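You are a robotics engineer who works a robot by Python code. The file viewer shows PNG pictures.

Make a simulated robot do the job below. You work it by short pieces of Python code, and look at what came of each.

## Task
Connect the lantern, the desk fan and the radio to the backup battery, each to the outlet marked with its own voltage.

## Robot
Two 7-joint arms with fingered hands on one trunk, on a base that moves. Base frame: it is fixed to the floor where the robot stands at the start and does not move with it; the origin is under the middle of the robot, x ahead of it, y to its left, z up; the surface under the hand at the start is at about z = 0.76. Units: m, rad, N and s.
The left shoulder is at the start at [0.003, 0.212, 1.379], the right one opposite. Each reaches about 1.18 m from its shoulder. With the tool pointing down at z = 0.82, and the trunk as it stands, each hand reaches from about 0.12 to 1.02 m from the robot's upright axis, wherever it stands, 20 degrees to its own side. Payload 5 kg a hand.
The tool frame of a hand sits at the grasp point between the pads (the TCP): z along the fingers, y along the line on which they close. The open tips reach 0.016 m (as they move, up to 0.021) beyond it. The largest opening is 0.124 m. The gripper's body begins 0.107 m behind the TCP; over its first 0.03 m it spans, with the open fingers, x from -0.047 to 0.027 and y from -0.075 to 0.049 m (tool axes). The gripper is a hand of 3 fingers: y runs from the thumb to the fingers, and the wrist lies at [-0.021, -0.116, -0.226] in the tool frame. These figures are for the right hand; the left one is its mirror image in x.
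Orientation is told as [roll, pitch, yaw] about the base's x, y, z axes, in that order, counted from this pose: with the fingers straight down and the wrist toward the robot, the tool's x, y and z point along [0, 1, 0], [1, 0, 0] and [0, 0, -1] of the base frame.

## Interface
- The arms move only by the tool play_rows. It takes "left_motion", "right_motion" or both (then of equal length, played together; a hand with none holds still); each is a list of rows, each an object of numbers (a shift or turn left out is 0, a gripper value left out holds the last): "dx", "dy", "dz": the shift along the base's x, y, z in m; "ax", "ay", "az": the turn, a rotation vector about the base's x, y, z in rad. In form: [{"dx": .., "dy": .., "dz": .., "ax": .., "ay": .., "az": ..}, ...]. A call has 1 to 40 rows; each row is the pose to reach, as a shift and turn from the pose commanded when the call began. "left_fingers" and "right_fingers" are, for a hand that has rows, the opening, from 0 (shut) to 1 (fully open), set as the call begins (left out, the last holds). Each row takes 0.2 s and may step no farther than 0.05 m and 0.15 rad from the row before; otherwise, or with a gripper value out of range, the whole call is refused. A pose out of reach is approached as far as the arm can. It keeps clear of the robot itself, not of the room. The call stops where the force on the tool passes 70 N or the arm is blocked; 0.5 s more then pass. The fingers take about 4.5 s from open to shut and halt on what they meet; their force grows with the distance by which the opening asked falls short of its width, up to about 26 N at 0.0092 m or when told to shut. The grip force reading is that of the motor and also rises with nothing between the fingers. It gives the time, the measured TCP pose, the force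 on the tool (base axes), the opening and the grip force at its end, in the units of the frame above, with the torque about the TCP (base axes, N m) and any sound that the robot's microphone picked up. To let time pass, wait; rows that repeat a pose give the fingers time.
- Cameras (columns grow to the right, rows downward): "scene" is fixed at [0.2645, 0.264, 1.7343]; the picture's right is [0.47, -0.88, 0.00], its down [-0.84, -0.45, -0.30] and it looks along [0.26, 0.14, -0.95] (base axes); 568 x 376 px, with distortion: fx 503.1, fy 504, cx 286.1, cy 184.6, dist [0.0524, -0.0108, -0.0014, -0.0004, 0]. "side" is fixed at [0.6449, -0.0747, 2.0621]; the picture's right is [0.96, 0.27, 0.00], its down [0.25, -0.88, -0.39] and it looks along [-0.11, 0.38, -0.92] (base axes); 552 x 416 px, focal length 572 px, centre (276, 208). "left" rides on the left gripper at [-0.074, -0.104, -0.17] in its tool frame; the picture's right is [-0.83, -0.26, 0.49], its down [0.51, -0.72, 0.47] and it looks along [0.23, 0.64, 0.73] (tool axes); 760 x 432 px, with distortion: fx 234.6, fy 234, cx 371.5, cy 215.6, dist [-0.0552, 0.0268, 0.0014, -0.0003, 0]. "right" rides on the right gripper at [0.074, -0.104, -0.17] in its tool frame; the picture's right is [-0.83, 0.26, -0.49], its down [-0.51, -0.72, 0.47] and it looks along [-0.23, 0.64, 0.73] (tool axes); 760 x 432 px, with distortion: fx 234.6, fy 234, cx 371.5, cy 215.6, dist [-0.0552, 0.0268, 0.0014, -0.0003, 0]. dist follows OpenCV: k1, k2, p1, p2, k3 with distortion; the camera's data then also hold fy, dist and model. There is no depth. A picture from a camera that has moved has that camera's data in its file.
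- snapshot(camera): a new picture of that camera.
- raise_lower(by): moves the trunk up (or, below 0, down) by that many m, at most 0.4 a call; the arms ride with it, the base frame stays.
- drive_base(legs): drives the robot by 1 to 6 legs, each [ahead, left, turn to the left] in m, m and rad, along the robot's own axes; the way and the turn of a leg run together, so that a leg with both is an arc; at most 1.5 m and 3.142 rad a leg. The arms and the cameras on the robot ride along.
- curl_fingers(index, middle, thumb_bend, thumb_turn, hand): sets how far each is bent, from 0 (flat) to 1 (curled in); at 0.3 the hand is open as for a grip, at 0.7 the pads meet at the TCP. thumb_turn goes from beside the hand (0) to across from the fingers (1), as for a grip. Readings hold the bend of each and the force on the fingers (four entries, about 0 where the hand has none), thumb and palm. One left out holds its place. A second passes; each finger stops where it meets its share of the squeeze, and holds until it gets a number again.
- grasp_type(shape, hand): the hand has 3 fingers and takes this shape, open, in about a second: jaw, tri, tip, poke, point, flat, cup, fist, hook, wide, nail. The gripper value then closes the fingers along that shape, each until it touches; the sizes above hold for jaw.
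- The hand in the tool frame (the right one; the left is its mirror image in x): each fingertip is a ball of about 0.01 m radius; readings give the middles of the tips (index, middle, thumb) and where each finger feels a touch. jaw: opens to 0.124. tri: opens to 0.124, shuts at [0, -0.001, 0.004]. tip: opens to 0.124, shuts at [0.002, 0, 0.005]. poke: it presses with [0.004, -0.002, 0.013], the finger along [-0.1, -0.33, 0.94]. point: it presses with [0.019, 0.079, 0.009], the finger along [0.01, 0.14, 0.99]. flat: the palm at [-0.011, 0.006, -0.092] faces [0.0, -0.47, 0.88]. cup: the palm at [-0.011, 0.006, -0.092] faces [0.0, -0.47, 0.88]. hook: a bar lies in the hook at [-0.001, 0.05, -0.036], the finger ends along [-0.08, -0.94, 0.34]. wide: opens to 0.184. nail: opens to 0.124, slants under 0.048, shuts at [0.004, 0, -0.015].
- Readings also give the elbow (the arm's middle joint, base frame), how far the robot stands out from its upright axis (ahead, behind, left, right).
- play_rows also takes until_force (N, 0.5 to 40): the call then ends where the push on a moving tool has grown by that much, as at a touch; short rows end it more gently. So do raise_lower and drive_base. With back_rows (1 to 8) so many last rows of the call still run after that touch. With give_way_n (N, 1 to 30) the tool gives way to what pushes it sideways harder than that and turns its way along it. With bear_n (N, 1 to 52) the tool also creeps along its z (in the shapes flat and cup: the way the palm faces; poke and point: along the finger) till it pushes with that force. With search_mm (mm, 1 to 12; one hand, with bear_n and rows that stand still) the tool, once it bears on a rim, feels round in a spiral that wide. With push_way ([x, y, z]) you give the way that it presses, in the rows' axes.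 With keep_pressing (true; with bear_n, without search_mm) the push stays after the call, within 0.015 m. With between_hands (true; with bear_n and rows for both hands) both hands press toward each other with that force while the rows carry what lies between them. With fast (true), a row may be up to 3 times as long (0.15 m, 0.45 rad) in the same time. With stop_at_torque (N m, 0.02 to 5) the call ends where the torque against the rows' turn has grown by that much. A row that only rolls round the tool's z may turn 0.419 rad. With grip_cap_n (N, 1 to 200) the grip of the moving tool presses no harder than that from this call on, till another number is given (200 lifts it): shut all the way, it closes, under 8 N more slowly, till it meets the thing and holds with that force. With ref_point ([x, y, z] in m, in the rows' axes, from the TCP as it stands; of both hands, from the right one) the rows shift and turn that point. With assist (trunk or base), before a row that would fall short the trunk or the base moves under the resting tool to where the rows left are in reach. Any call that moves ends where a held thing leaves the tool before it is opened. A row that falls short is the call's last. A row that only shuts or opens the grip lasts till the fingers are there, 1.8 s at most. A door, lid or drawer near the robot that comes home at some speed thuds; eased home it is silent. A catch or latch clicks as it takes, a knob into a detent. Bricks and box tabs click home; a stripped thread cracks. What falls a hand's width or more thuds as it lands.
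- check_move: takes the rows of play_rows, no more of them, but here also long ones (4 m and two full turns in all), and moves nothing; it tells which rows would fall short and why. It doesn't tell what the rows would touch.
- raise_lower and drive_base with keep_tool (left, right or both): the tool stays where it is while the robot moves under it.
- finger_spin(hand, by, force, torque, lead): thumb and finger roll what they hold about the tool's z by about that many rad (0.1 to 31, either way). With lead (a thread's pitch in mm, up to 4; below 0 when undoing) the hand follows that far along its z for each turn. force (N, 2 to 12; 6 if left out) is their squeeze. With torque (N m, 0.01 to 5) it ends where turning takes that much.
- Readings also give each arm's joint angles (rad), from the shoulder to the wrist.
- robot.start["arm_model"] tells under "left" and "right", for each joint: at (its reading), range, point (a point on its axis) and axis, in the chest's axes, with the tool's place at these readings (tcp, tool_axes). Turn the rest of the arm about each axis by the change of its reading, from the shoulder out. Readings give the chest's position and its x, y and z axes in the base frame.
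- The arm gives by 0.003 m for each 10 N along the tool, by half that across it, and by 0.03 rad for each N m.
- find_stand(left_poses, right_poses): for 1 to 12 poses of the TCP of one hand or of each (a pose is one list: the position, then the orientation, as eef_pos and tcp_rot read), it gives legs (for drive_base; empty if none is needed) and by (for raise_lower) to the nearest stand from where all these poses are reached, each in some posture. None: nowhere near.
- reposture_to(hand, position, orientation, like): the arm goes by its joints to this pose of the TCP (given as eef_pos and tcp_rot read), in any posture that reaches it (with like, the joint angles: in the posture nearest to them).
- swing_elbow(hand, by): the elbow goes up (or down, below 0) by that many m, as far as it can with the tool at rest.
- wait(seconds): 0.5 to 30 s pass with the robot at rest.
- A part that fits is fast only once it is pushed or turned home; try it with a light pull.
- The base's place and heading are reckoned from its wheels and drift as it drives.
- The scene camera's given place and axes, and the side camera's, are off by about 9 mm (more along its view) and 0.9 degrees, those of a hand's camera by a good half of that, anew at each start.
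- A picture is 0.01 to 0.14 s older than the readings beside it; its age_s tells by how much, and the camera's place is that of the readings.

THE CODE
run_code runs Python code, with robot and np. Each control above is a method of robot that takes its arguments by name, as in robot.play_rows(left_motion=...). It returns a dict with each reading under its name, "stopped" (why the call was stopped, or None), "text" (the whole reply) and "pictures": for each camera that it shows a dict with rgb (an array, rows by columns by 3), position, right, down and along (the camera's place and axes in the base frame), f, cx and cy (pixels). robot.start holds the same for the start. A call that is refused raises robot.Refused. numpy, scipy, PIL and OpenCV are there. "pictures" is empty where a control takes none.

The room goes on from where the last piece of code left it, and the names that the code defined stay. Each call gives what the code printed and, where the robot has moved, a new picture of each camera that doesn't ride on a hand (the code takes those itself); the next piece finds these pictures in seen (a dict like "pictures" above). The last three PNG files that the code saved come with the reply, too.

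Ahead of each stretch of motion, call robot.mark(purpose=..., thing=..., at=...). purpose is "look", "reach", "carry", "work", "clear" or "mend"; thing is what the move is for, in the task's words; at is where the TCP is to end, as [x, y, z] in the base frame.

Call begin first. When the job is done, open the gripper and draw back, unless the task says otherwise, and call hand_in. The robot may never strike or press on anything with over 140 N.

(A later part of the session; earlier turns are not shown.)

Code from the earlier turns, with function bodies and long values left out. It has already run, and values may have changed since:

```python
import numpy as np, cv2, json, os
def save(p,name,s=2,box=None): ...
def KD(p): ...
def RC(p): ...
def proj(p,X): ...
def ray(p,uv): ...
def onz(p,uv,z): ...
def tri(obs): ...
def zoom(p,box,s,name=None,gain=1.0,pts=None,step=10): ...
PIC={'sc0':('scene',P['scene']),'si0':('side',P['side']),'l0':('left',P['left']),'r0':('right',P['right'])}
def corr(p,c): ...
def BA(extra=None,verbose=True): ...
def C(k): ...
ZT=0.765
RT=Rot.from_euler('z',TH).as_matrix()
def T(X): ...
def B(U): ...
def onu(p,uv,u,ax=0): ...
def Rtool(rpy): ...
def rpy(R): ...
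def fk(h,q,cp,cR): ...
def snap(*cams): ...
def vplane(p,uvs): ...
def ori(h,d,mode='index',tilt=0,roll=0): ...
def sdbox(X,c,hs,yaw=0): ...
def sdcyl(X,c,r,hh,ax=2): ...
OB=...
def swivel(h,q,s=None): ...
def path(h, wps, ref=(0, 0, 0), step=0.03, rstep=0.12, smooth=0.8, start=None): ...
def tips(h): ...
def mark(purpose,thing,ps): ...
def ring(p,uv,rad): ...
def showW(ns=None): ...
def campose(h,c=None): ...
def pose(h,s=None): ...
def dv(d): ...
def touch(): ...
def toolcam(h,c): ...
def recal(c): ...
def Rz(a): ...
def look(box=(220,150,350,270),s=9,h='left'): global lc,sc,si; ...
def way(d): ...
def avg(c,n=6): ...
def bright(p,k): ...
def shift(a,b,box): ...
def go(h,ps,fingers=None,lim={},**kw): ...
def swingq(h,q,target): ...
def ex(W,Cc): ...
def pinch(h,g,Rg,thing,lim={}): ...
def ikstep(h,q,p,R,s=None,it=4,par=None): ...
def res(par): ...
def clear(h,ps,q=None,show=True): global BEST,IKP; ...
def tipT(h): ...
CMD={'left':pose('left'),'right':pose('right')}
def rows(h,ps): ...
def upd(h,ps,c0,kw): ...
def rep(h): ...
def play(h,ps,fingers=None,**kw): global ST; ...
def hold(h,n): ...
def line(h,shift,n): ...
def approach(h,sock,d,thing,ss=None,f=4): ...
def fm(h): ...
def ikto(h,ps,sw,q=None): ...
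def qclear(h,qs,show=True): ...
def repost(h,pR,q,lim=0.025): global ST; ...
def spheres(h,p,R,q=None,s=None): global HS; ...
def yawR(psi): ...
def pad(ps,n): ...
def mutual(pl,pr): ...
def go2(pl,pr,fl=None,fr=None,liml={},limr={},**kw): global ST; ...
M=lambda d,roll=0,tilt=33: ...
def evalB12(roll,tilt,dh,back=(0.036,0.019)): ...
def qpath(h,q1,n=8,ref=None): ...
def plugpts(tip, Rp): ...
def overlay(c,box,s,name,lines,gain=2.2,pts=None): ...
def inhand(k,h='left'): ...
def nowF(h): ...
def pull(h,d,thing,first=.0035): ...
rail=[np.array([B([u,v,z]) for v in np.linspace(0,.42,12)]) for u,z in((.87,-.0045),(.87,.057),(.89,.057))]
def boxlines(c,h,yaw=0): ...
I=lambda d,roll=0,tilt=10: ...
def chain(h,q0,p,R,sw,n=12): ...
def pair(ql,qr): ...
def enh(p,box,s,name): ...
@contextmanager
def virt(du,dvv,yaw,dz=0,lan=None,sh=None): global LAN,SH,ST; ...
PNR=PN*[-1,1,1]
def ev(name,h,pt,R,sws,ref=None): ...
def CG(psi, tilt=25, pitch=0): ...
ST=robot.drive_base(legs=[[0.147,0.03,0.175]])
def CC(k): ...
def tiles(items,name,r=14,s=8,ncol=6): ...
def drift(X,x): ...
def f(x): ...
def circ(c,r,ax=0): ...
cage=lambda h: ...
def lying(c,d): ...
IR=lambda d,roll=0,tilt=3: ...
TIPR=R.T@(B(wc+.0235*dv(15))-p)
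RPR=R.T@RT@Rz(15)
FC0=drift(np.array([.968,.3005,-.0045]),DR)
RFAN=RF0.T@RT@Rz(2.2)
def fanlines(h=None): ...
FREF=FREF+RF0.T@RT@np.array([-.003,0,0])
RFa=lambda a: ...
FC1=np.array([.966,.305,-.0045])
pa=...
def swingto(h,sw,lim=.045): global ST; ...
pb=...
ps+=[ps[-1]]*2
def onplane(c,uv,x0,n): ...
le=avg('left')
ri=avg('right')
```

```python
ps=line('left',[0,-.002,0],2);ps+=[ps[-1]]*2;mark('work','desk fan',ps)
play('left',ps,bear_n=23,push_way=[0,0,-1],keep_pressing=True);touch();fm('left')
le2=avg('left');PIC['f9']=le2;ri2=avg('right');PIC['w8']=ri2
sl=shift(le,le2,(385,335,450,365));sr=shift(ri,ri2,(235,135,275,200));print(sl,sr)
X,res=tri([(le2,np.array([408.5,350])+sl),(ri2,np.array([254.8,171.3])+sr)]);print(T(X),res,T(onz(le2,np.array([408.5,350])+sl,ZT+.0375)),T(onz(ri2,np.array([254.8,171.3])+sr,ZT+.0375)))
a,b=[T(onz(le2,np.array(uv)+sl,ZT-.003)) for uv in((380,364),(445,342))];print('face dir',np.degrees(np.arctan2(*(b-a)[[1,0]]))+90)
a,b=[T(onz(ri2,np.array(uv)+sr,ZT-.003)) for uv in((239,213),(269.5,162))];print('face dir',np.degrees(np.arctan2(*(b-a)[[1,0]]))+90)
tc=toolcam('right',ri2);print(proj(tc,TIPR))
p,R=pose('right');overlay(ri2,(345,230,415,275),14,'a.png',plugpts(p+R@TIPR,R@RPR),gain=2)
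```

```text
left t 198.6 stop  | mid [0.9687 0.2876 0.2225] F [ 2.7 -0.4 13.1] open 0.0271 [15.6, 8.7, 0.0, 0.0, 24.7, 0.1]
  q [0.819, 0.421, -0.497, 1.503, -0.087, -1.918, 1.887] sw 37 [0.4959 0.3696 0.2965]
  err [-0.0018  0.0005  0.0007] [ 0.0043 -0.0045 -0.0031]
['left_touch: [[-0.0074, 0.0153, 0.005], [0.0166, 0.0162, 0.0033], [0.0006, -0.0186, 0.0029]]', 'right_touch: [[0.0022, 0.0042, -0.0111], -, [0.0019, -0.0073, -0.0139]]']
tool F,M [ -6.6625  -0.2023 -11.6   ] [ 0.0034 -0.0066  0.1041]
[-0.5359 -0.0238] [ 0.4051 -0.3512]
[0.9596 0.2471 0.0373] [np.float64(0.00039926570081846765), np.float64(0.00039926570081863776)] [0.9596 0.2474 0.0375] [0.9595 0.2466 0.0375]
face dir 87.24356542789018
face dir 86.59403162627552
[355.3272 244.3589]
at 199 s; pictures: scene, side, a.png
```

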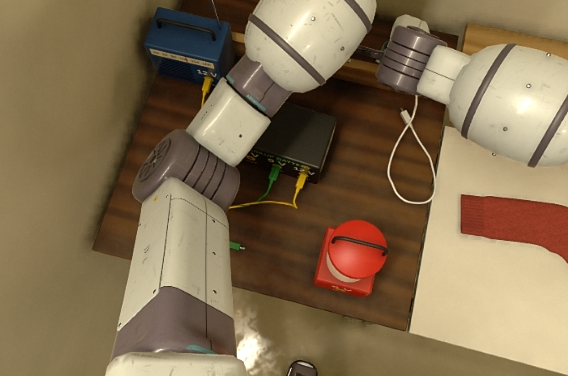

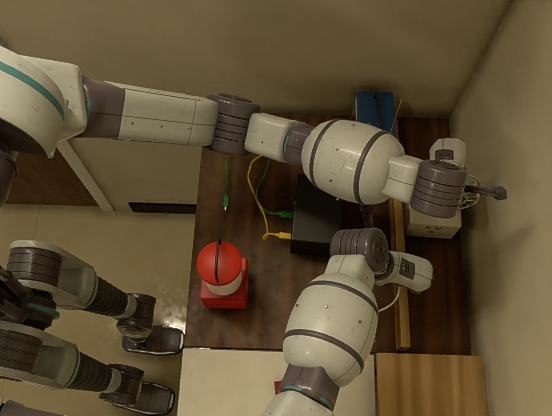

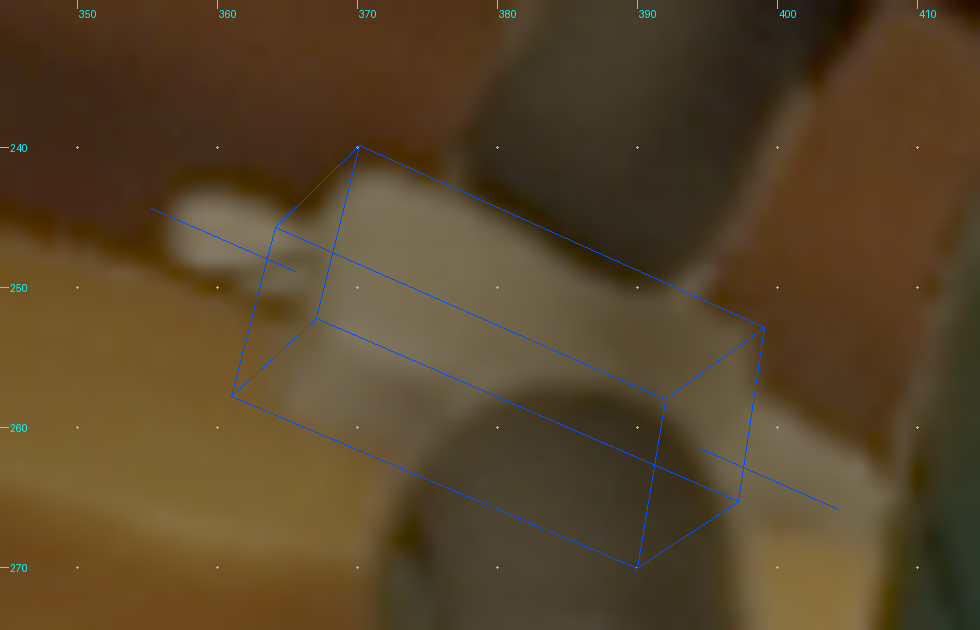

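```python
TIPR=TIPR-.0015*RPR[:,0]+[0,-.0004,0];fs=np.array([.9596,.2471,.038]);dF=87
FANc=fs*[1,1,0]+.054*dv(dF);OBfan0=OB['fan']
OB['fan']=lambda X:np.min([sdbox(X,FANc+[0,0,.04],[.054,.06,.04],dF),sdcyl(X,FANc-.014*dv(dF)+[0,0,.177],.066,.018,1)],axis=0)
Rins=IR(dF-4)
ps=path('right',[((0.925,0.155,0.092),IR(81)),((0.953,0.18,0.075),Rins),(fs-.03*dv(dF)+[0,0,.004],Rins),(fs-.007*dv(dF),Rins)],ref=TIPR,start=CMD['right'],step=.018,smooth=.6)
print(robot.check_move(right_motion=rows('right',ps))['text'])
mark('carry','white plug into the desk fan',ps);go('right',ps,lim=dict(other=.018));touch()
le,ri=avg('left'),avg('right');PIC['f10']=le;PIC['w9']=ri
p,R=pose('right');print((T(p+R@TIPR)-fs)@Rz(dF),ST['left_force'])
overlay(le,(370,325,460,400),12,'a.png',plugpts(p+R@TIPR,R@RPR),gain=2.2,pts=[proj(le,B(fs))])
overlay(ri,(320,205,420,290),10,'b.png',plugpts(p+R@TIPR,R@RPR),gain=2.2,pts=[proj(ri,B(fs))])
```

```text
every row is in reach
right fingertips at the last pose, as now bent (base frame): [[0.891, 0.446, 0.805], [0.879, 0.423, 0.861], [0.864, 0.439, 0.808]]
11 rows {'back': (0.02, 'ipip', 10), 'table': (0.032, 'itip', 10), 'rail': (0.009, 'tip', 8), 'fan': (0.015, 'tip', 10), 'other': (0.03, 'cam', 0)} q [ 1.23 -0.2  -1.69  0.71  0.62 -0.94  1.37] sw 82 [ 0.56   -0.1109  0.4079] j6min -1.24
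11 rows {'back': (0.02, 'ipip', 10), 'table': (0.032, 'itip', 10), 'rail': (0.009, 'tip', 8), 'fan': (0.015, 'tip', 10), 'other': (0.03, 'cam', 0)} q [ 1.11 -0.2  -1.38  0.71  0.37 -1.    1.24] sw 62 [ 0.538  -0.1074  0.3695] j6min -1.25
right t 202.0 stop  | mid [0.9586 0.2164 0.0407] F [-0.6 -0.3 -0.7] open 0.0068 [13.6, 0.0, 0.1, 0.0, 13.6, 0.0]
  q [1.203, -0.197, -1.604, 0.707, 0.557, -0.951, 1.337] sw 77 [ 0.5551 -0.1112  0.3986]
  err [ 0.0007  0.0003 -0.0007] [ 0.0039  0.0023 -0.0067]
['left_touch: [[-0.009, 0.0144, 0.0049], [0.015, 0.0153, 0.0044], [-0.0011, -0.0191, 0.0039]]', 'right_touch: [[0.0014, 0.0037, -0.0111], -, [0.0018, -0.0077, -0.0141]]']
[-0.0067 -0.0009 -0.0006] [0.7, -1.3, 11.8]
at 202 s; pictures: scene, side, a.png, b.png
```

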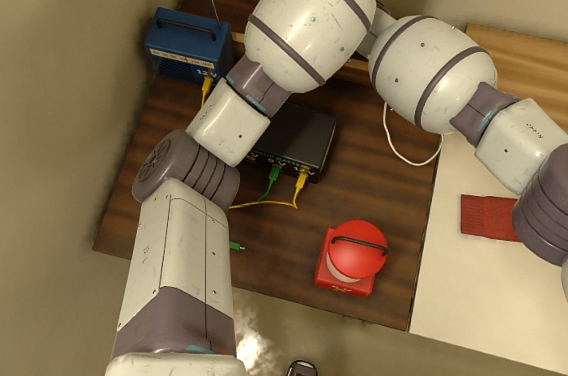

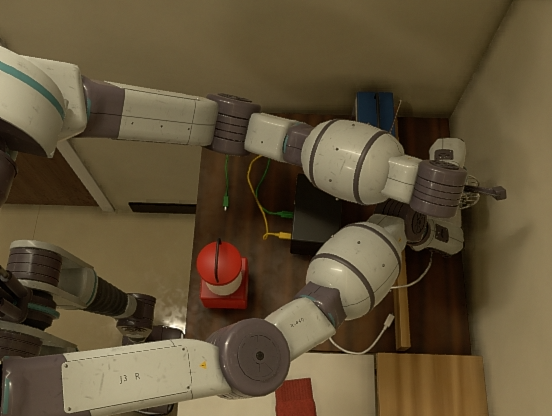

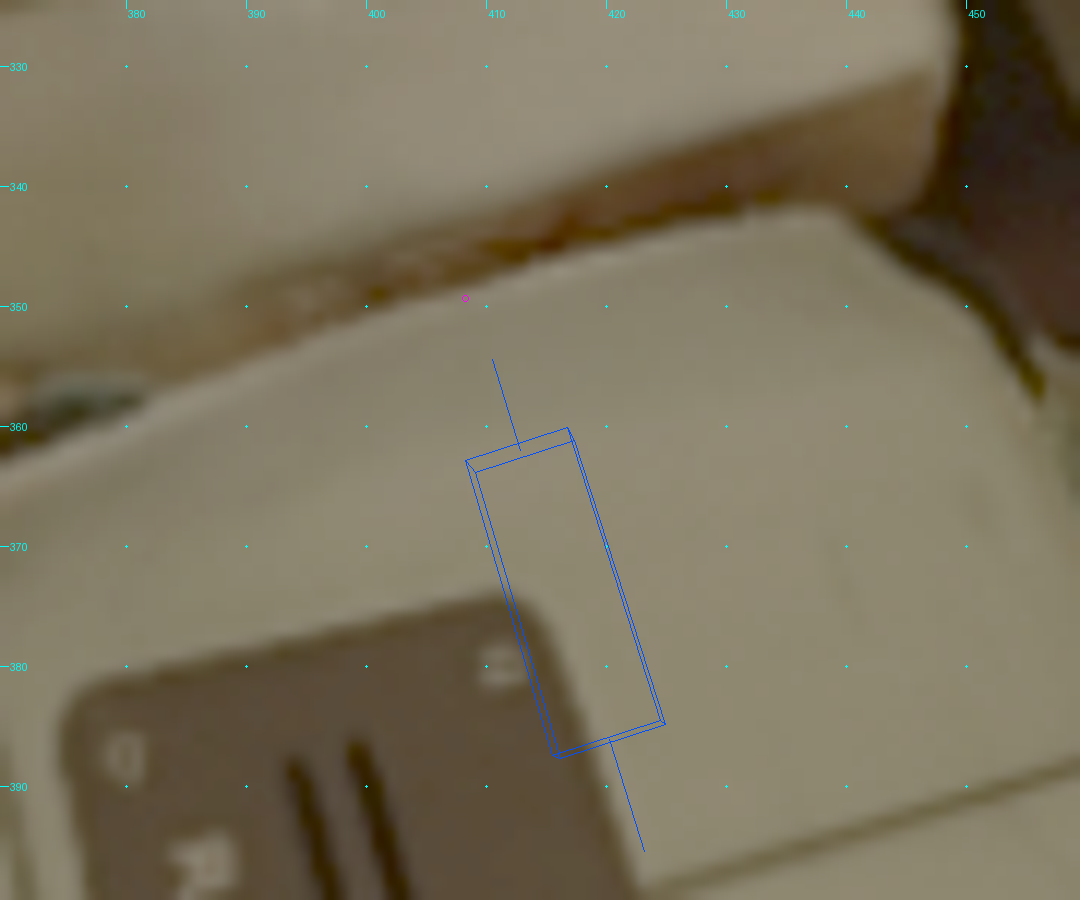

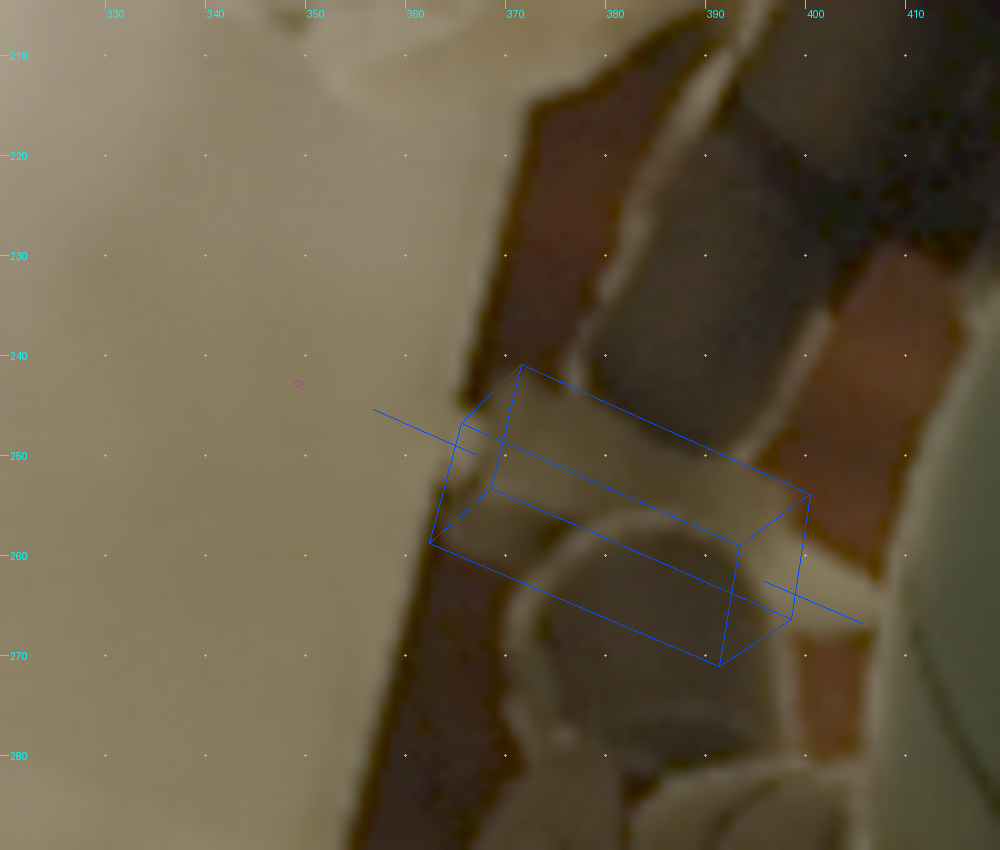

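```python
TIP=TIPR
sock=fs+[-.0005,0,.0003]
e=approach('right',sock,dF,'white plug into the desk fan',ss=[-.004,-.002,-.0005,.001,.0025,.004,.006,.008,.010],f=3.5);fm('right');print(ST['left_force'])
ri=avg('right');p,R=pose('right');overlay(ri,(320,205,420,290),10,'b.png',plugpts(p+R@TIPR,R@RPR),gain=2.2,pts=[proj(ri,B(fs))])
```

```text
right t 204.1 stop stopped in row 8 (right hand): the force on the tool changed by as much as  | mid [0.9595 0.225  0.0397] F [0.5 1.  0.7] open 0.0065 [14.2, 0.0, 0.1, 0.0, 13.4, 0.0]
  q [1.199, -0.225, -1.595, 0.67, 0.555, -0.944, 1.328] sw 76 [ 0.5521 -0.0979  0.399 ]
  err [ 0.0014 -0.0084 -0.0014] [ 0.0025  0.0004 -0.0063]
['left_touch: [[-0.0089, 0.0153, 0.0051], [0.0154, 0.0153, 0.0032], [-0.001, -0.0193, 0.0036]]', 'right_touch: [[0.0029, 0.0053, -0.0113], -, [0.0019, -0.0077, -0.0134]]']
depth,lat,z [ 0.0017 -0.002  -0.0014]
tool F,M [ 1.1068  0.3249 -0.6398] [0.0165 0.0123 0.041 ]
[2.1, -0.7, 13.5]
at 204 s; pictures: scene, side, b.png
```

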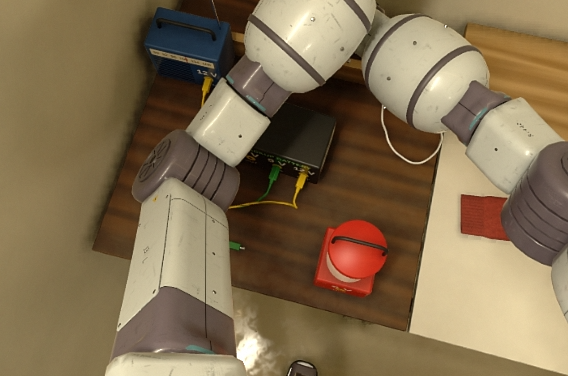

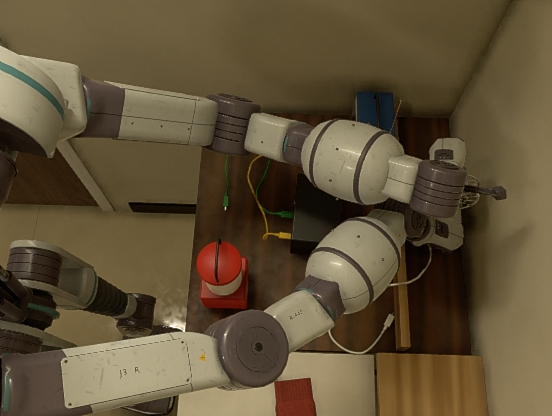

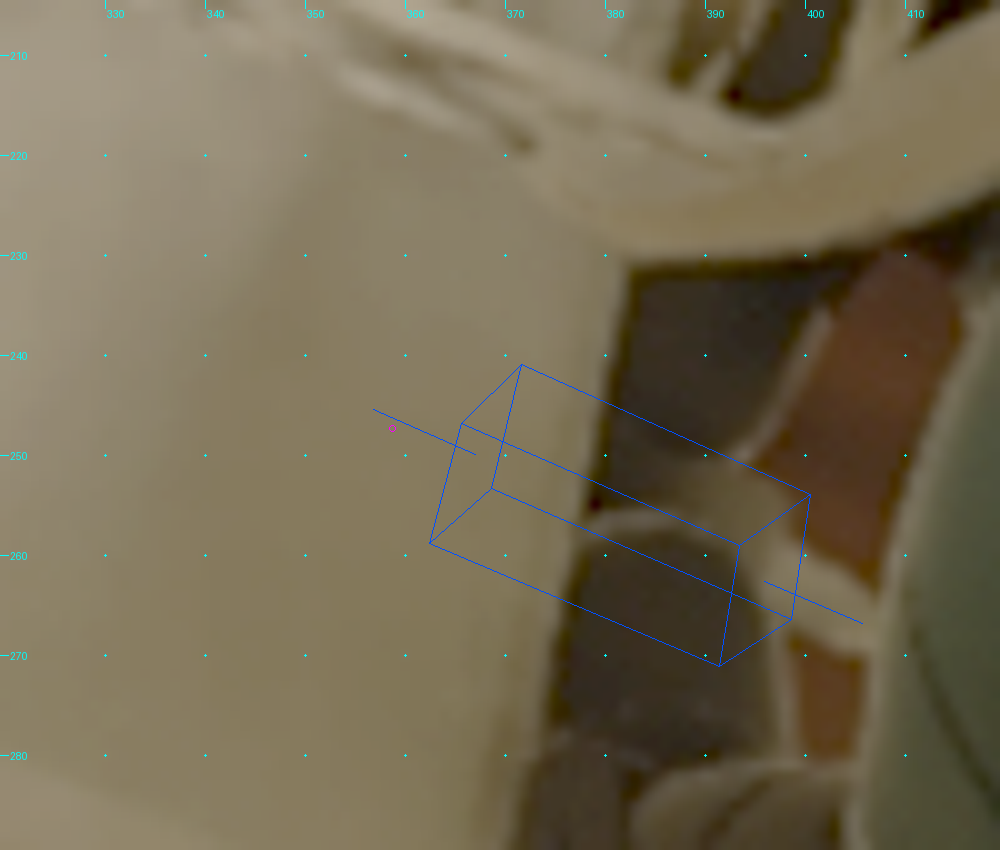

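```python
ps=hold('right',2);robot.mark(purpose='work',thing='white plug into the desk fan',at=[float(x) for x in CMD['right'][0]+0.009*np.array(way(dF))])
play('right',ps,0.0,grip_cap_n=24,bear_n=13.5,push_way=way(dF),search_mm=3);touch();print((tipT('right')-fs)@Rz(dF),ST['right_finger_force'],ST['left_force']);print(ST['stopped']);fm('right')
ri=avg('right');p,R=pose('right');overlay(ri,(320,205,420,290),10,'b.png',plugpts(p+R@TIPR,R@RPR),gain=2.2,pts=[proj(ri,B(fs))])
le=avg('left');zoom(le,(300,250,500,432),5,'a.png',gain=1.6)
```

```text
right t 208.1 stop stopped in row 2 (right hand): it sank and bears again, or is held from two | mid [0.9603 0.2317 0.0411] F [-0.6 -2.3  0.3] open 0.0056 [23.6, 0.0, 0.0, 0.0, 24.2, 0.0]
  q [1.185, -0.213, -1.562, 0.675, 0.553, -0.887, 1.314] sw 74 [ 0.5507 -0.1032  0.3937]
   ['the right tool went since the first touch: [-0.0002, 0.0078, -0.0001]', 'heard: snap']
  err [0.0028 0.009  0.0002] [ 0.0625 -0.0042  0.0189]
['left_touch: [[-0.0087, 0.0153, 0.0045], [0.0151, 0.0143, 0.0039], [-0.0008, -0.0185, 0.0037]]', 'right_touch: [[0.0003, 0.0043, -0.0081], -, [-0.0004, -0.0076, -0.012]]', 'the right tool went since the first touch: [-0.0002, 0.0078, -0.0001]']
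[ 0.0099 -0.0013  0.0022] 24.1 [1.8, -1.5, 11.8]
stopped in row 2 (right hand): it sank and bears again, or is held from two sides; the commanded pose is now the measured one
tool F,M [-2.3256 -0.339  -0.5714] [-0.0145  0.048  -0.022 ]
at 208 s; pictures: scene, side, b.png, a.png
```

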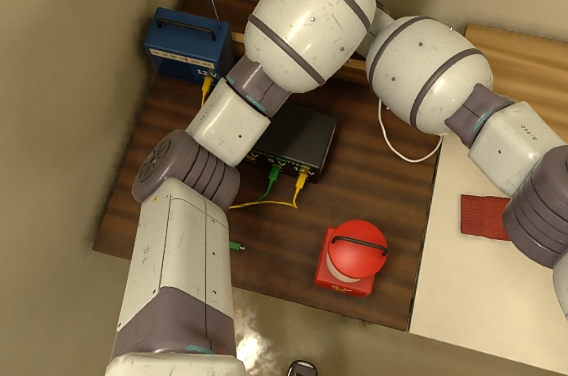

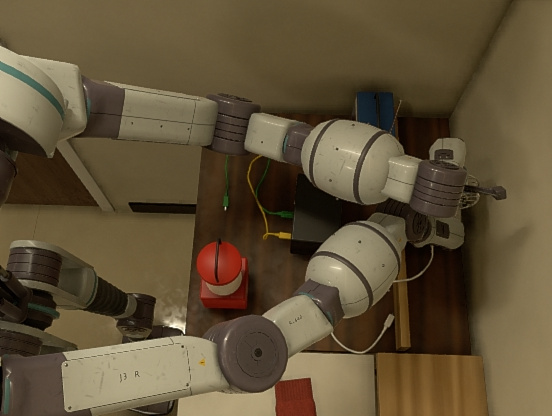

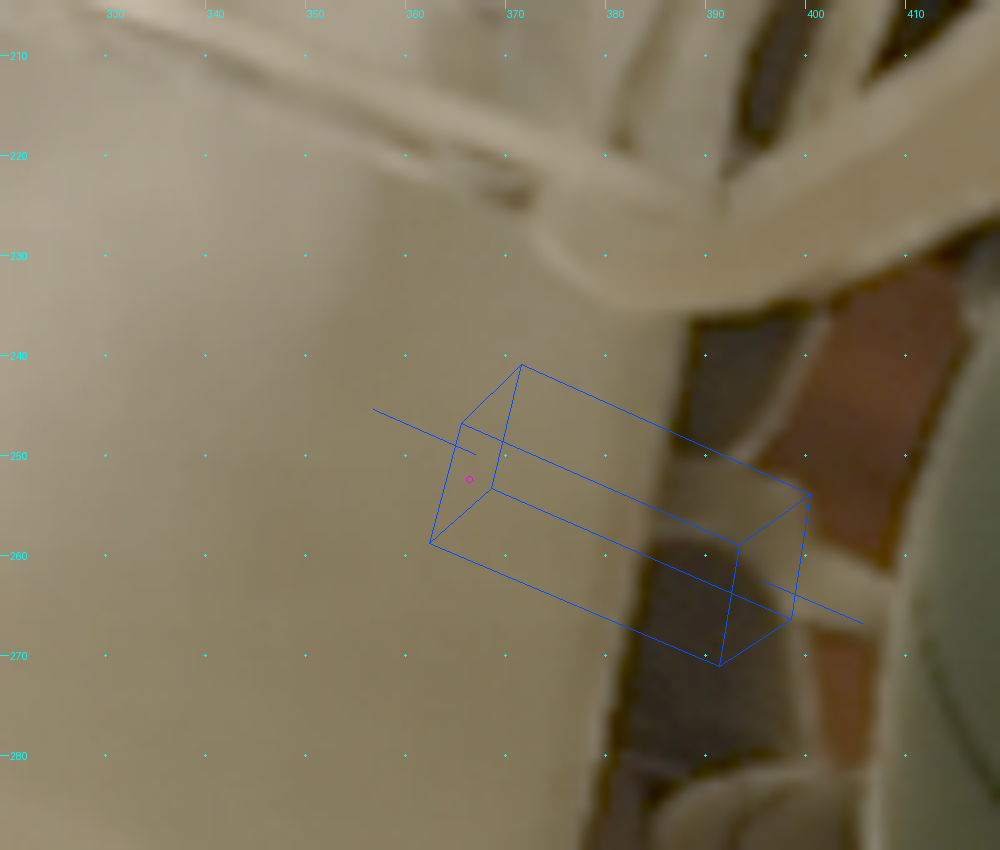

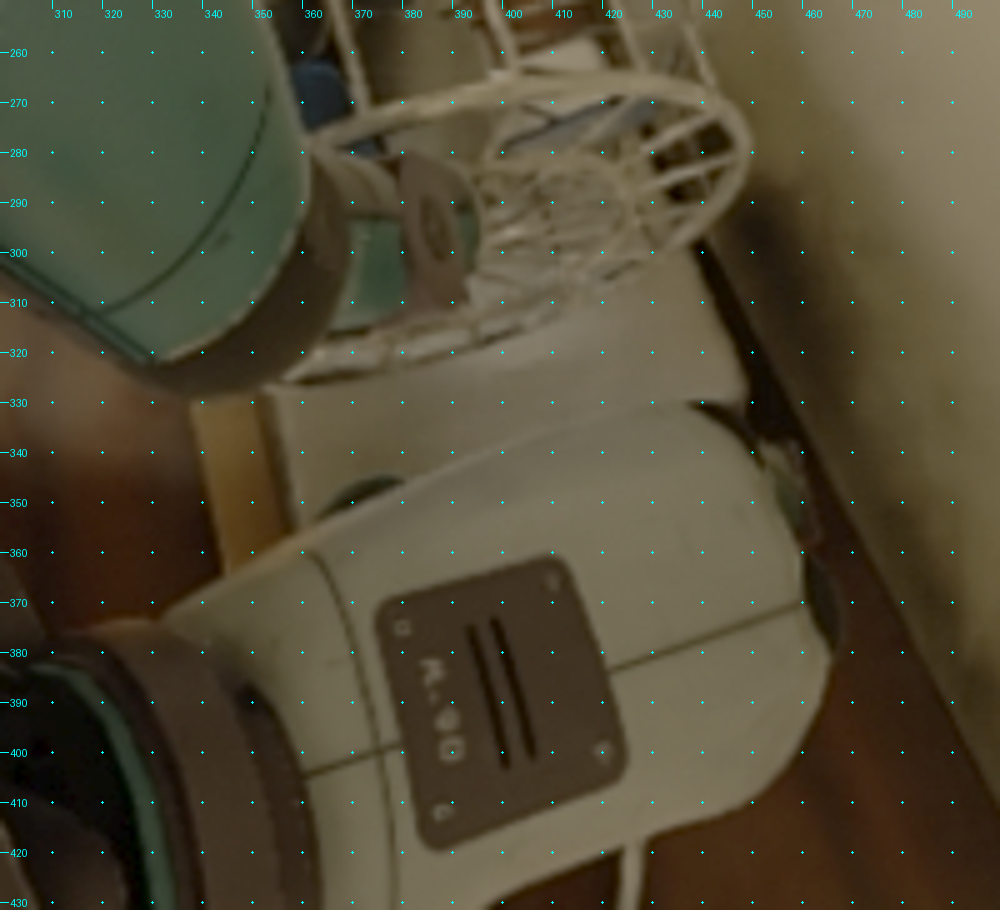

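```python
CMD['right']=pose('right')
ps=line('right',-.0028*dv(dF),2);mark('work','light pull on the white plug',ps);play('right',ps);print('axial',np.array(ST['right_force'])@np.array(way(dF)),(tipT('right')-fs)@Rz(dF))
ps=line('right',.001*dv(dF),1)*2;mark('clear','white plug',ps);play('right',ps,0.165);touch()
t_=T(CMD['right'][0]+CMD['right'][1]@PNR)
ps=path('right',[(t_+[0,-.02,.025],CMD['right'][1]),(t_+[-.01,-.07,.055],IR(85,0,8)),((0.89,0.075,0.13),IR(85,0,8)),((0.83,0.02,0.14),IR(88,0,8))],ref=PNR,start=CMD['right'],step=.025,smooth=.5)
clear('right',ps)
```

```text
right t 208.8 stop  | mid [0.9601 0.2318 0.0411] F [-0.5  2.   0.5] open 0.0056 [22.8, 0.1, 0.0, 0.0, 23.8, 0.0]
  q [1.185, -0.209, -1.562, 0.682, 0.553, -0.888, 1.314] sw 74 [ 0.5507 -0.1051  0.3935]
  err [ 0.0001  0.0024 -0.0004] [0.0004 0.0004 0.    ]
axial 1.9588174698346965 [ 0.0095 -0.0012  0.0019]
right t 209.7 stop  | mid [0.9606 0.2315 0.0399] F [ 0.  -0.2 -0.1] open 0.0092 [0.1, 0.0, 0.1, 0.0, 0.4, 0.1]
  q [1.185, -0.209, -1.562, 0.681, 0.552, -0.888, 1.316] sw 74 [ 0.5507 -0.1053  0.3935]
  err [ 0.001   0.0007 -0.0016] [-0.0004  0.0004 -0.0026]
['left_touch: [[-0.0086, 0.015, 0.0047], [0.0147, 0.0151, 0.0035], [-0.0012, -0.0194, 0.0028]]', 'right_touch: [-, -, [0.0035, -0.0089, -0.0145]]']
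13 rows {'back': (0.017, 'ipip', 0), 'table': (0.041, 'itip', 0), 'rail': (0.014, 'tip', 0), 'fan': (0.009, 'tip', 0), 'other': (0.026, 'wrist', 1)} q [ 1.23  0.47 -1.56  1.7   0.52 -1.14  1.44] sw 80 [ 0.5185 -0.4215  0.418 ] j6min -1.14
13 rows {'back': (0.017, 'ipip', 0), 'table': (0.041, 'itip', 0), 'rail': (0.014, 'tip', 0), 'fan': (0.009, 'tip', 0), 'other': (0.026, 'wrist', 1)} q [ 0.93  0.41 -1.16  1.7   0.38 -1.28  1.15] sw 58 [ 0.4606 -0.3928  0.3131] j6min -1.28
at 210 s; pictures: scene, side
```

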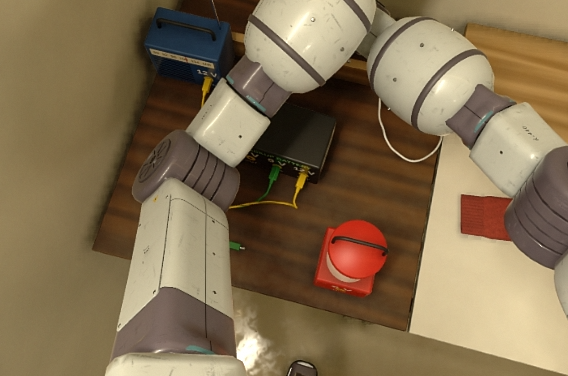

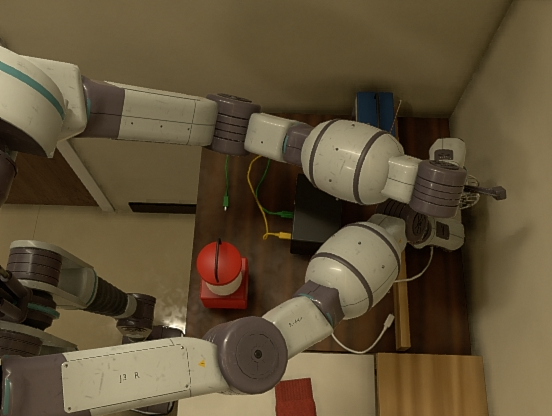

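```python
ps=hold('right',2)+ps
mark('clear','white plug',ps);go('right',ps,0.19)
le,ri=avg('left'),avg('right');PIC['f11']=le;PIC['w10']=ri;sa6=avg('side');ca6=avg('scene')
zoom(le,(370,325,460,400),12,'a.png',gain=2.2)
zoom(ri,(100,60,560,432),3,'b.png',gain=1.6)
zoom(sa6,(300,190,480,380),6,'c.png',gain=1.4)
```

```text
15 rows {'back': (0.017, 'ipip', 2), 'table': (0.032, 'itip', 1), 'rail': (0.014, 'tip', 2), 'fan': (0.002, 'tip', 1), 'other': (0.026, 'wrist', 3)} q [ 1.23  0.47 -1.56  1.7   0.52 -1.14  1.44] sw 80 [ 0.5185 -0.4215  0.4179] j6min -1.14
15 rows {'back': (0.017, 'ipip', 2), 'table': (0.032, 'itip', 1), 'rail': (0.014, 'tip', 2), 'fan': (0.002, 'tip', 1), 'other': (0.026, 'wrist', 3)} q [ 0.93  0.41 -1.16  1.7   0.38 -1.28  1.15] sw 58 [ 0.4605 -0.3928  0.313 ] j6min -1.28
Traceback (most recent call last):
  File "code125", line 2, in <module>
    mark('clear','white plug',ps);go('right',ps,0.19)
                                  ~~^^^^^^^^^^^^^^^^^
  File "code32", line 20, in go
    if v[0]<lim.get(k,{'wall':.03,'other':.02}.get(k,.008)): raise RuntimeError('too near: %s %s'%(k,v))
                                                             ^^^^^^^^^^^^^^^^^^^^^^^^^^^^^^^^^^^^^^^^^^^
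RuntimeError: too near: fan (0.002, 'tip', 1)
at 210 s; pictures: none, as the robot has not moved
```

```python
mark('clear','white plug',ps);go('right',ps,0.19,lim=dict(fan=0))
le,ri=avg('left'),avg('right');PIC['f11']=le;PIC['w10']=ri;sa6=avg('side');ca6=avg('scene')
zoom(le,(370,325,460,400),12,'a.png',gain=2.2)
zoom(ri,(100,60,560,432),3,'b.png',gain=1.6)
zoom(sa6,(300,190,480,380),6,'c.png',gain=1.4)
```

```text
15 rows {'back': (0.017, 'ipip', 2), 'table': (0.032, 'itip', 1), 'rail': (0.014, 'tip', 2), 'fan': (0.002, 'tip', 1), 'other': (0.026, 'wrist', 3)} q [ 1.23  0.47 -1.56  1.7   0.52 -1.14  1.44] sw 80 [ 0.5185 -0.4215  0.4179] j6min -1.14
15 rows {'back': (0.017, 'ipip', 2), 'table': (0.032, 'itip', 1), 'rail': (0.014, 'tip', 2), 'fan': (0.002, 'tip', 1), 'other': (0.026, 'wrist', 3)} q [ 0.93  0.41 -1.16  1.7   0.38 -1.28  1.15] sw 58 [ 0.4605 -0.3928  0.313 ] j6min -1.28
right t 213.2 stop  | mid [0.8308 0.0203 0.1392] F [ 0.8  1.  -0.3] open 0.0243 [0.0, 0.0, 0.0, 0.0, 0.0, 0.1]
  q [1.229, 0.464, -1.557, 1.7, 0.518, -1.147, 1.442] sw 80 [ 0.5199 -0.4202  0.4187]
  err [ 0.0002  0.0005 -0.0017] [-0.0044 -0.0001 -0.0025]
at 213 s; pictures: scene, side, a.png, b.png, c.png
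```

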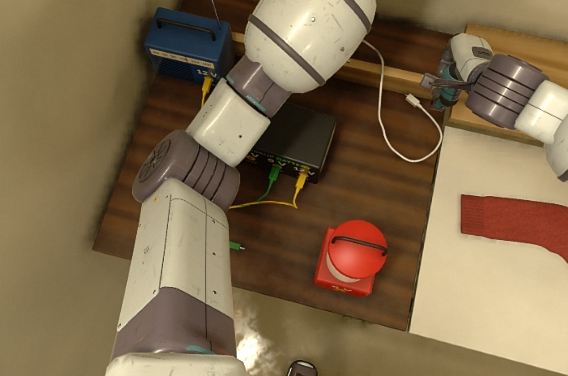

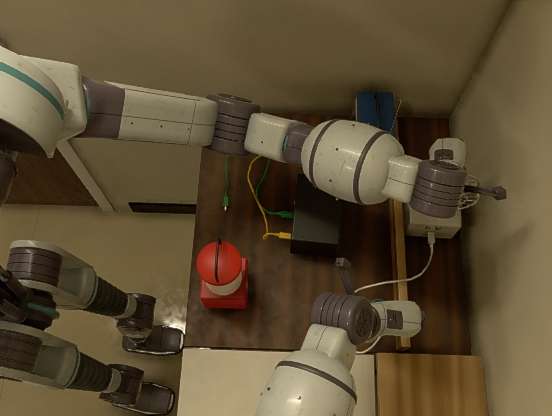

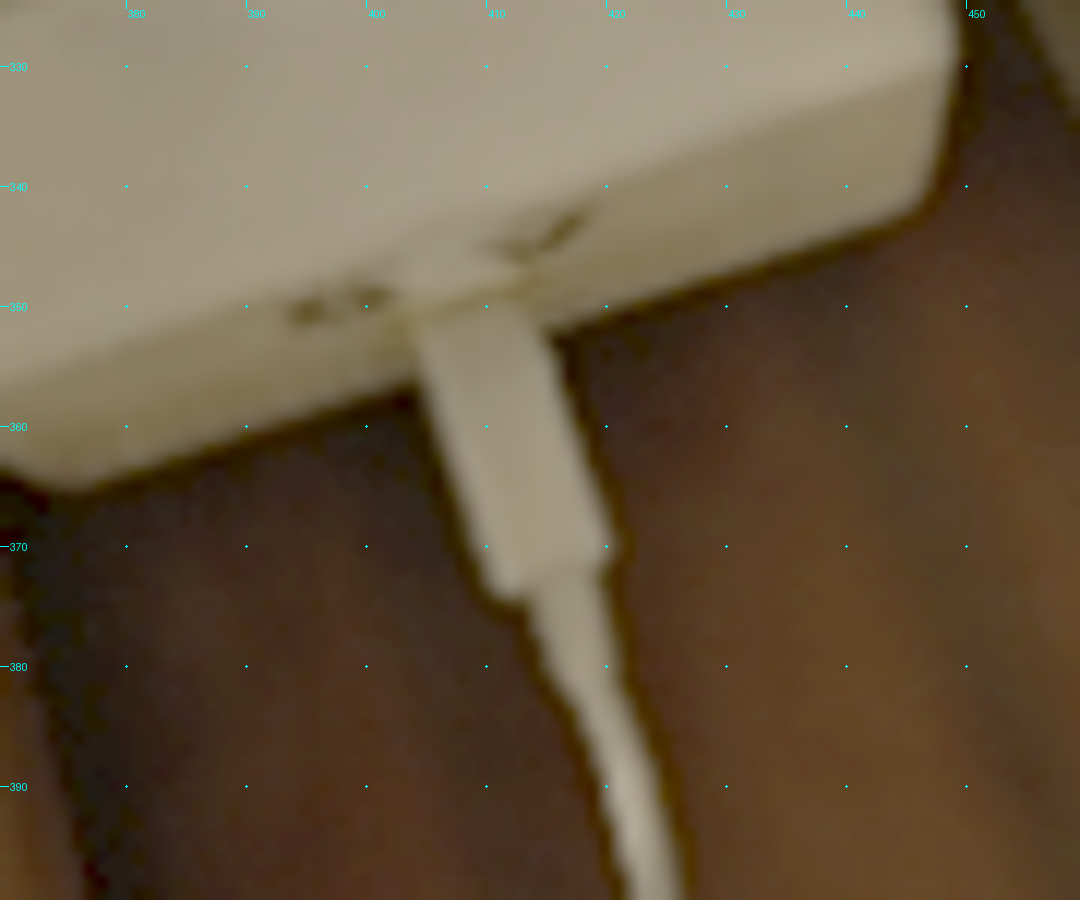

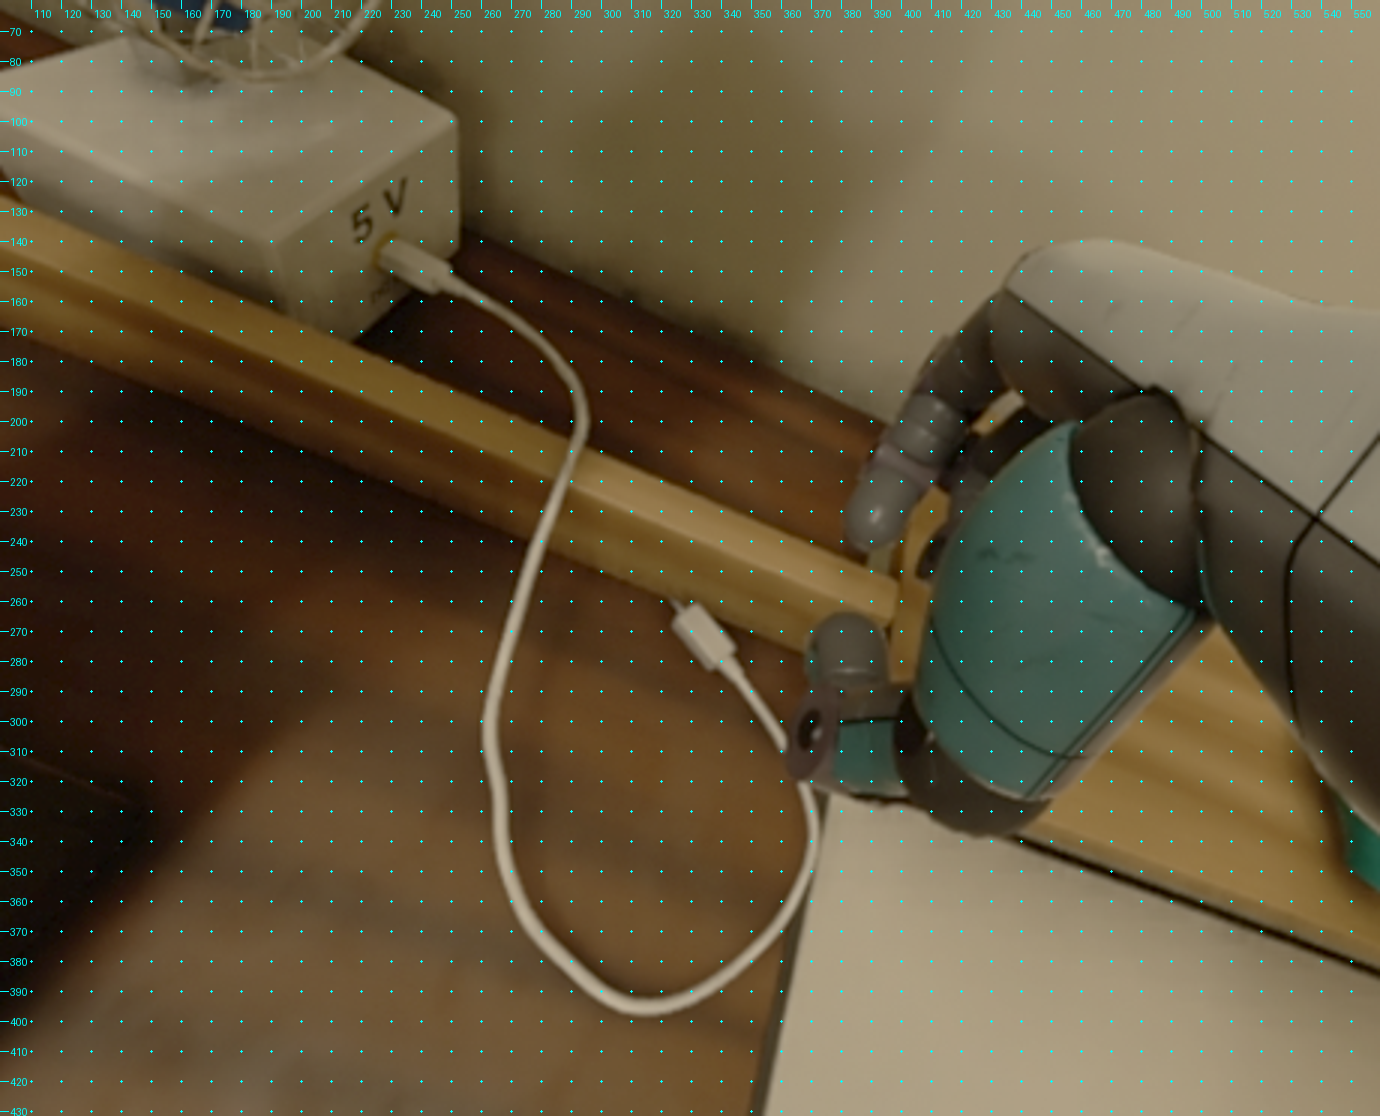

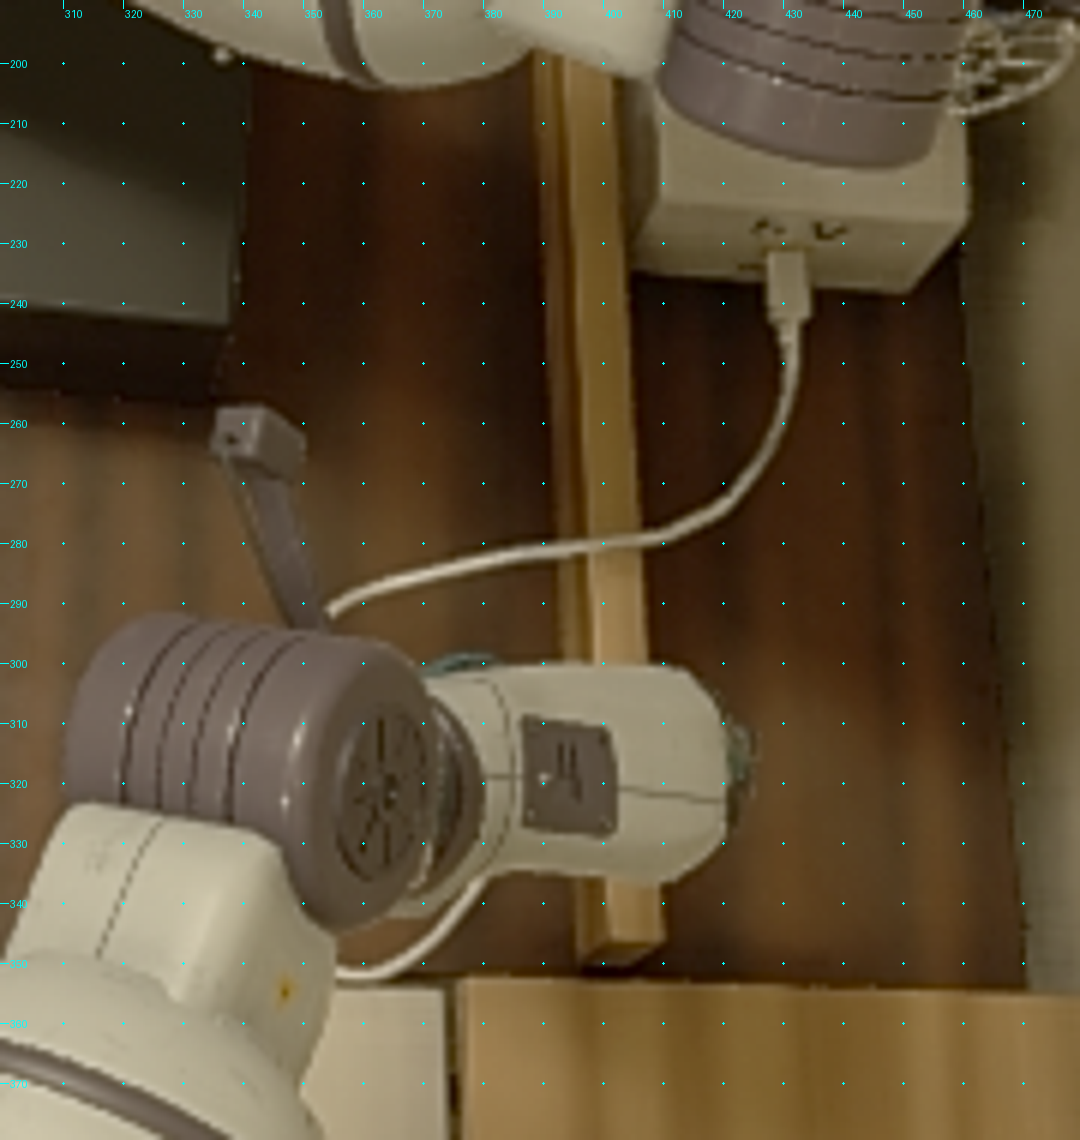

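```python
for uv,z in(((491,157),.25),((486,152),.27)):print(T(onz(sa6,uv,ZT+z)))
a=T(onz(le,(415.3,372.5),ZT+.044));b=T(onz(le,(419,381.5),ZT+.04));print('plug rear, relief end from socket',(a-fs)@dv(dF),(b-fs)@dv(dF))
for uv in((470,346),(500,410),(420,245)):print('table back edge',T(onz(le,uv,ZT-.0045)))
for uv in((353,330),(372,420)):print('rail back edge',T(onz(le,uv,ZT+.057)))
OB['fan']=OBfan0
FC2=np.array([.988,.296,-.0045]);fc=T(CMD['left'][0]+CMD['left'][1]@FREF);print(fc)
pc=[(CMD['left'][0]+np.array([0,0,z]),CMD['left'][1]) for z in(.005,.012)]
pc+=path('left',[(fc*[1,1,0]+[0,0,.04],RFa(85)),(fc*[1,1,0]+[0,0,.07],RFa(82)),(FC1+[-.012,0,.079],RFa(73)),(FC0+[-.018,.002,.080],RFa(48))],ref=FREF,start=pc[-1],step=.014,rstep=.085,smooth=.6)
q=clear('left',pc)
pd=path('left',[(FC0+[-.008,0,.080],RFa(20)),(FC2+[-.008,0,.078],RFa(0)),(FC2+[-.002,0,.06],RFa(-1.7)),(FC2+[0,0,.035],RFa(-1.7))],ref=FREF,start=pc[-1],step=.014,rstep=.085,smooth=.6)
clear('left',pd,q);clear('left',pd,swingq('left',q,20))
for p_ in pc+pd:
    X=np.array([T(x) for x in fanlines(p_)[0]]);print('%.3f %.3f z%.3f'%(X[:,0].min(),X[:,0].max(),X[:,2].min()),end=' | ')
overlay(le,(300,180,540,432),4,'a.png',rail+[np.array([B([1.04,v,-.0045]) for v in np.linspace(.1,.59,10)])],gain=1.6)
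```

```text
[1.0412 0.3399 0.25  ]
[1.0239 0.3403 0.27  ]
plug rear, relief end from socket -0.028773040876502606 -0.039006174278370345
table back edge [ 1.0471  0.2273 -0.0045]
table back edge [ 1.0432  0.1505 -0.0045]
table back edge [ 1.0517  0.418  -0.0045]
rail back edge [0.8947 0.294  0.057 ]
rail back edge [0.8918 0.1894 0.057 ]
[ 0.966   0.3    -0.0091]
15 rows {'wall': (0.058, 'elbow', 14), 'back': (0.047, 'cam', 1), 'fan': (-0.023, 'mtip', 0)} q [ 0.77  0.64 -0.42  1.77  0.27 -1.67  1.39] sw 44 [0.4569 0.4666 0.3222] j6min -1.99
15 rows {'wall': (0.066, 'elbow', 14), 'back': (0.047, 'cam', 1), 'fan': (-0.023, 'mtip', 0)} q [ 0.76  0.62 -0.4   1.77  0.25 -1.68  1.37] sw 42 [0.4563 0.459  0.3154] j6min -1.99
15 rows {'wall': (0.019, 'elbow', 9), 'back': (0.005, 'ipip', 14), 'fan': (0.003, 'ttip', 14)} q [ 0.78  0.72 -0.39  1.49  0.89 -1.2   0.44] sw 46 [0.4505 0.4973 0.345 ] j6min -1.65
15 rows {'wall': (0.034, 'elbow', 7), 'back': (0.005, 'ipip', 14), 'fan': (0.003, 'ttip', 14)} q [ 0.76  0.66 -0.3   1.49  0.84 -1.25  0.4 ] sw 41 [0.4514 0.4791 0.3281] j6min -1.66
15 rows {'back': (0.005, 'ipip', 14), 'fan': (0.003, 'ttip', 14)} q [ 0.72  0.48 -0.06  1.49  0.68 -1.39  0.25] sw 25 [0.459  0.4107 0.2842] j6min -1.70
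15 rows {'back': (0.005, 'ipip', 14), 'fan': (0.003, 'ttip', 14)} q [ 0.73  0.56 -0.16  1.49  0.75 -1.33  0.31] sw 32 [0.4549 0.4411 0.3005] j6min -1.70
0.904 1.028 z-0.004 | 0.904 1.028 z0.003 | 0.904 1.028 z0.010 | 0.904 1.028 z0.023 | 0.903 1.029 z0.037 | 0.902 1.030 z0.051 | 0.900 1.030 z0.064 | 0.894 1.029 z0.071 | 0.885 1.027 z0.074 | 0.880 1.028 z0.075 | 0.876 1.029 z0.075 | 0.874 1.030 z0.075 | 0.871 1.031 z0.075 | 0.870 1.031 z0.075 | 0.869 1.031 z0.076 | 0.870 1.032 z0.076 | 0.872 1.033 z0.076 | 0.874 1.034 z0.076 | 0.877 1.034 z0.076 | 0.881 1.034 z0.075 | 0.885 1.033 z0.075 | 0.890 1.034 z0.075 | 0.897 1.035 z0.075 | 0.905 1.036 z0.074 | 0.914 1.036 z0.074 | 0.922 1.037 z0.071 | 0.928 1.039 z0.062 | 0.931 1.041 z0.050 | 0.933 1.042 z0.037 | 0.933 1.043 z0.030 |
at 213 s; pictures: a.png
```

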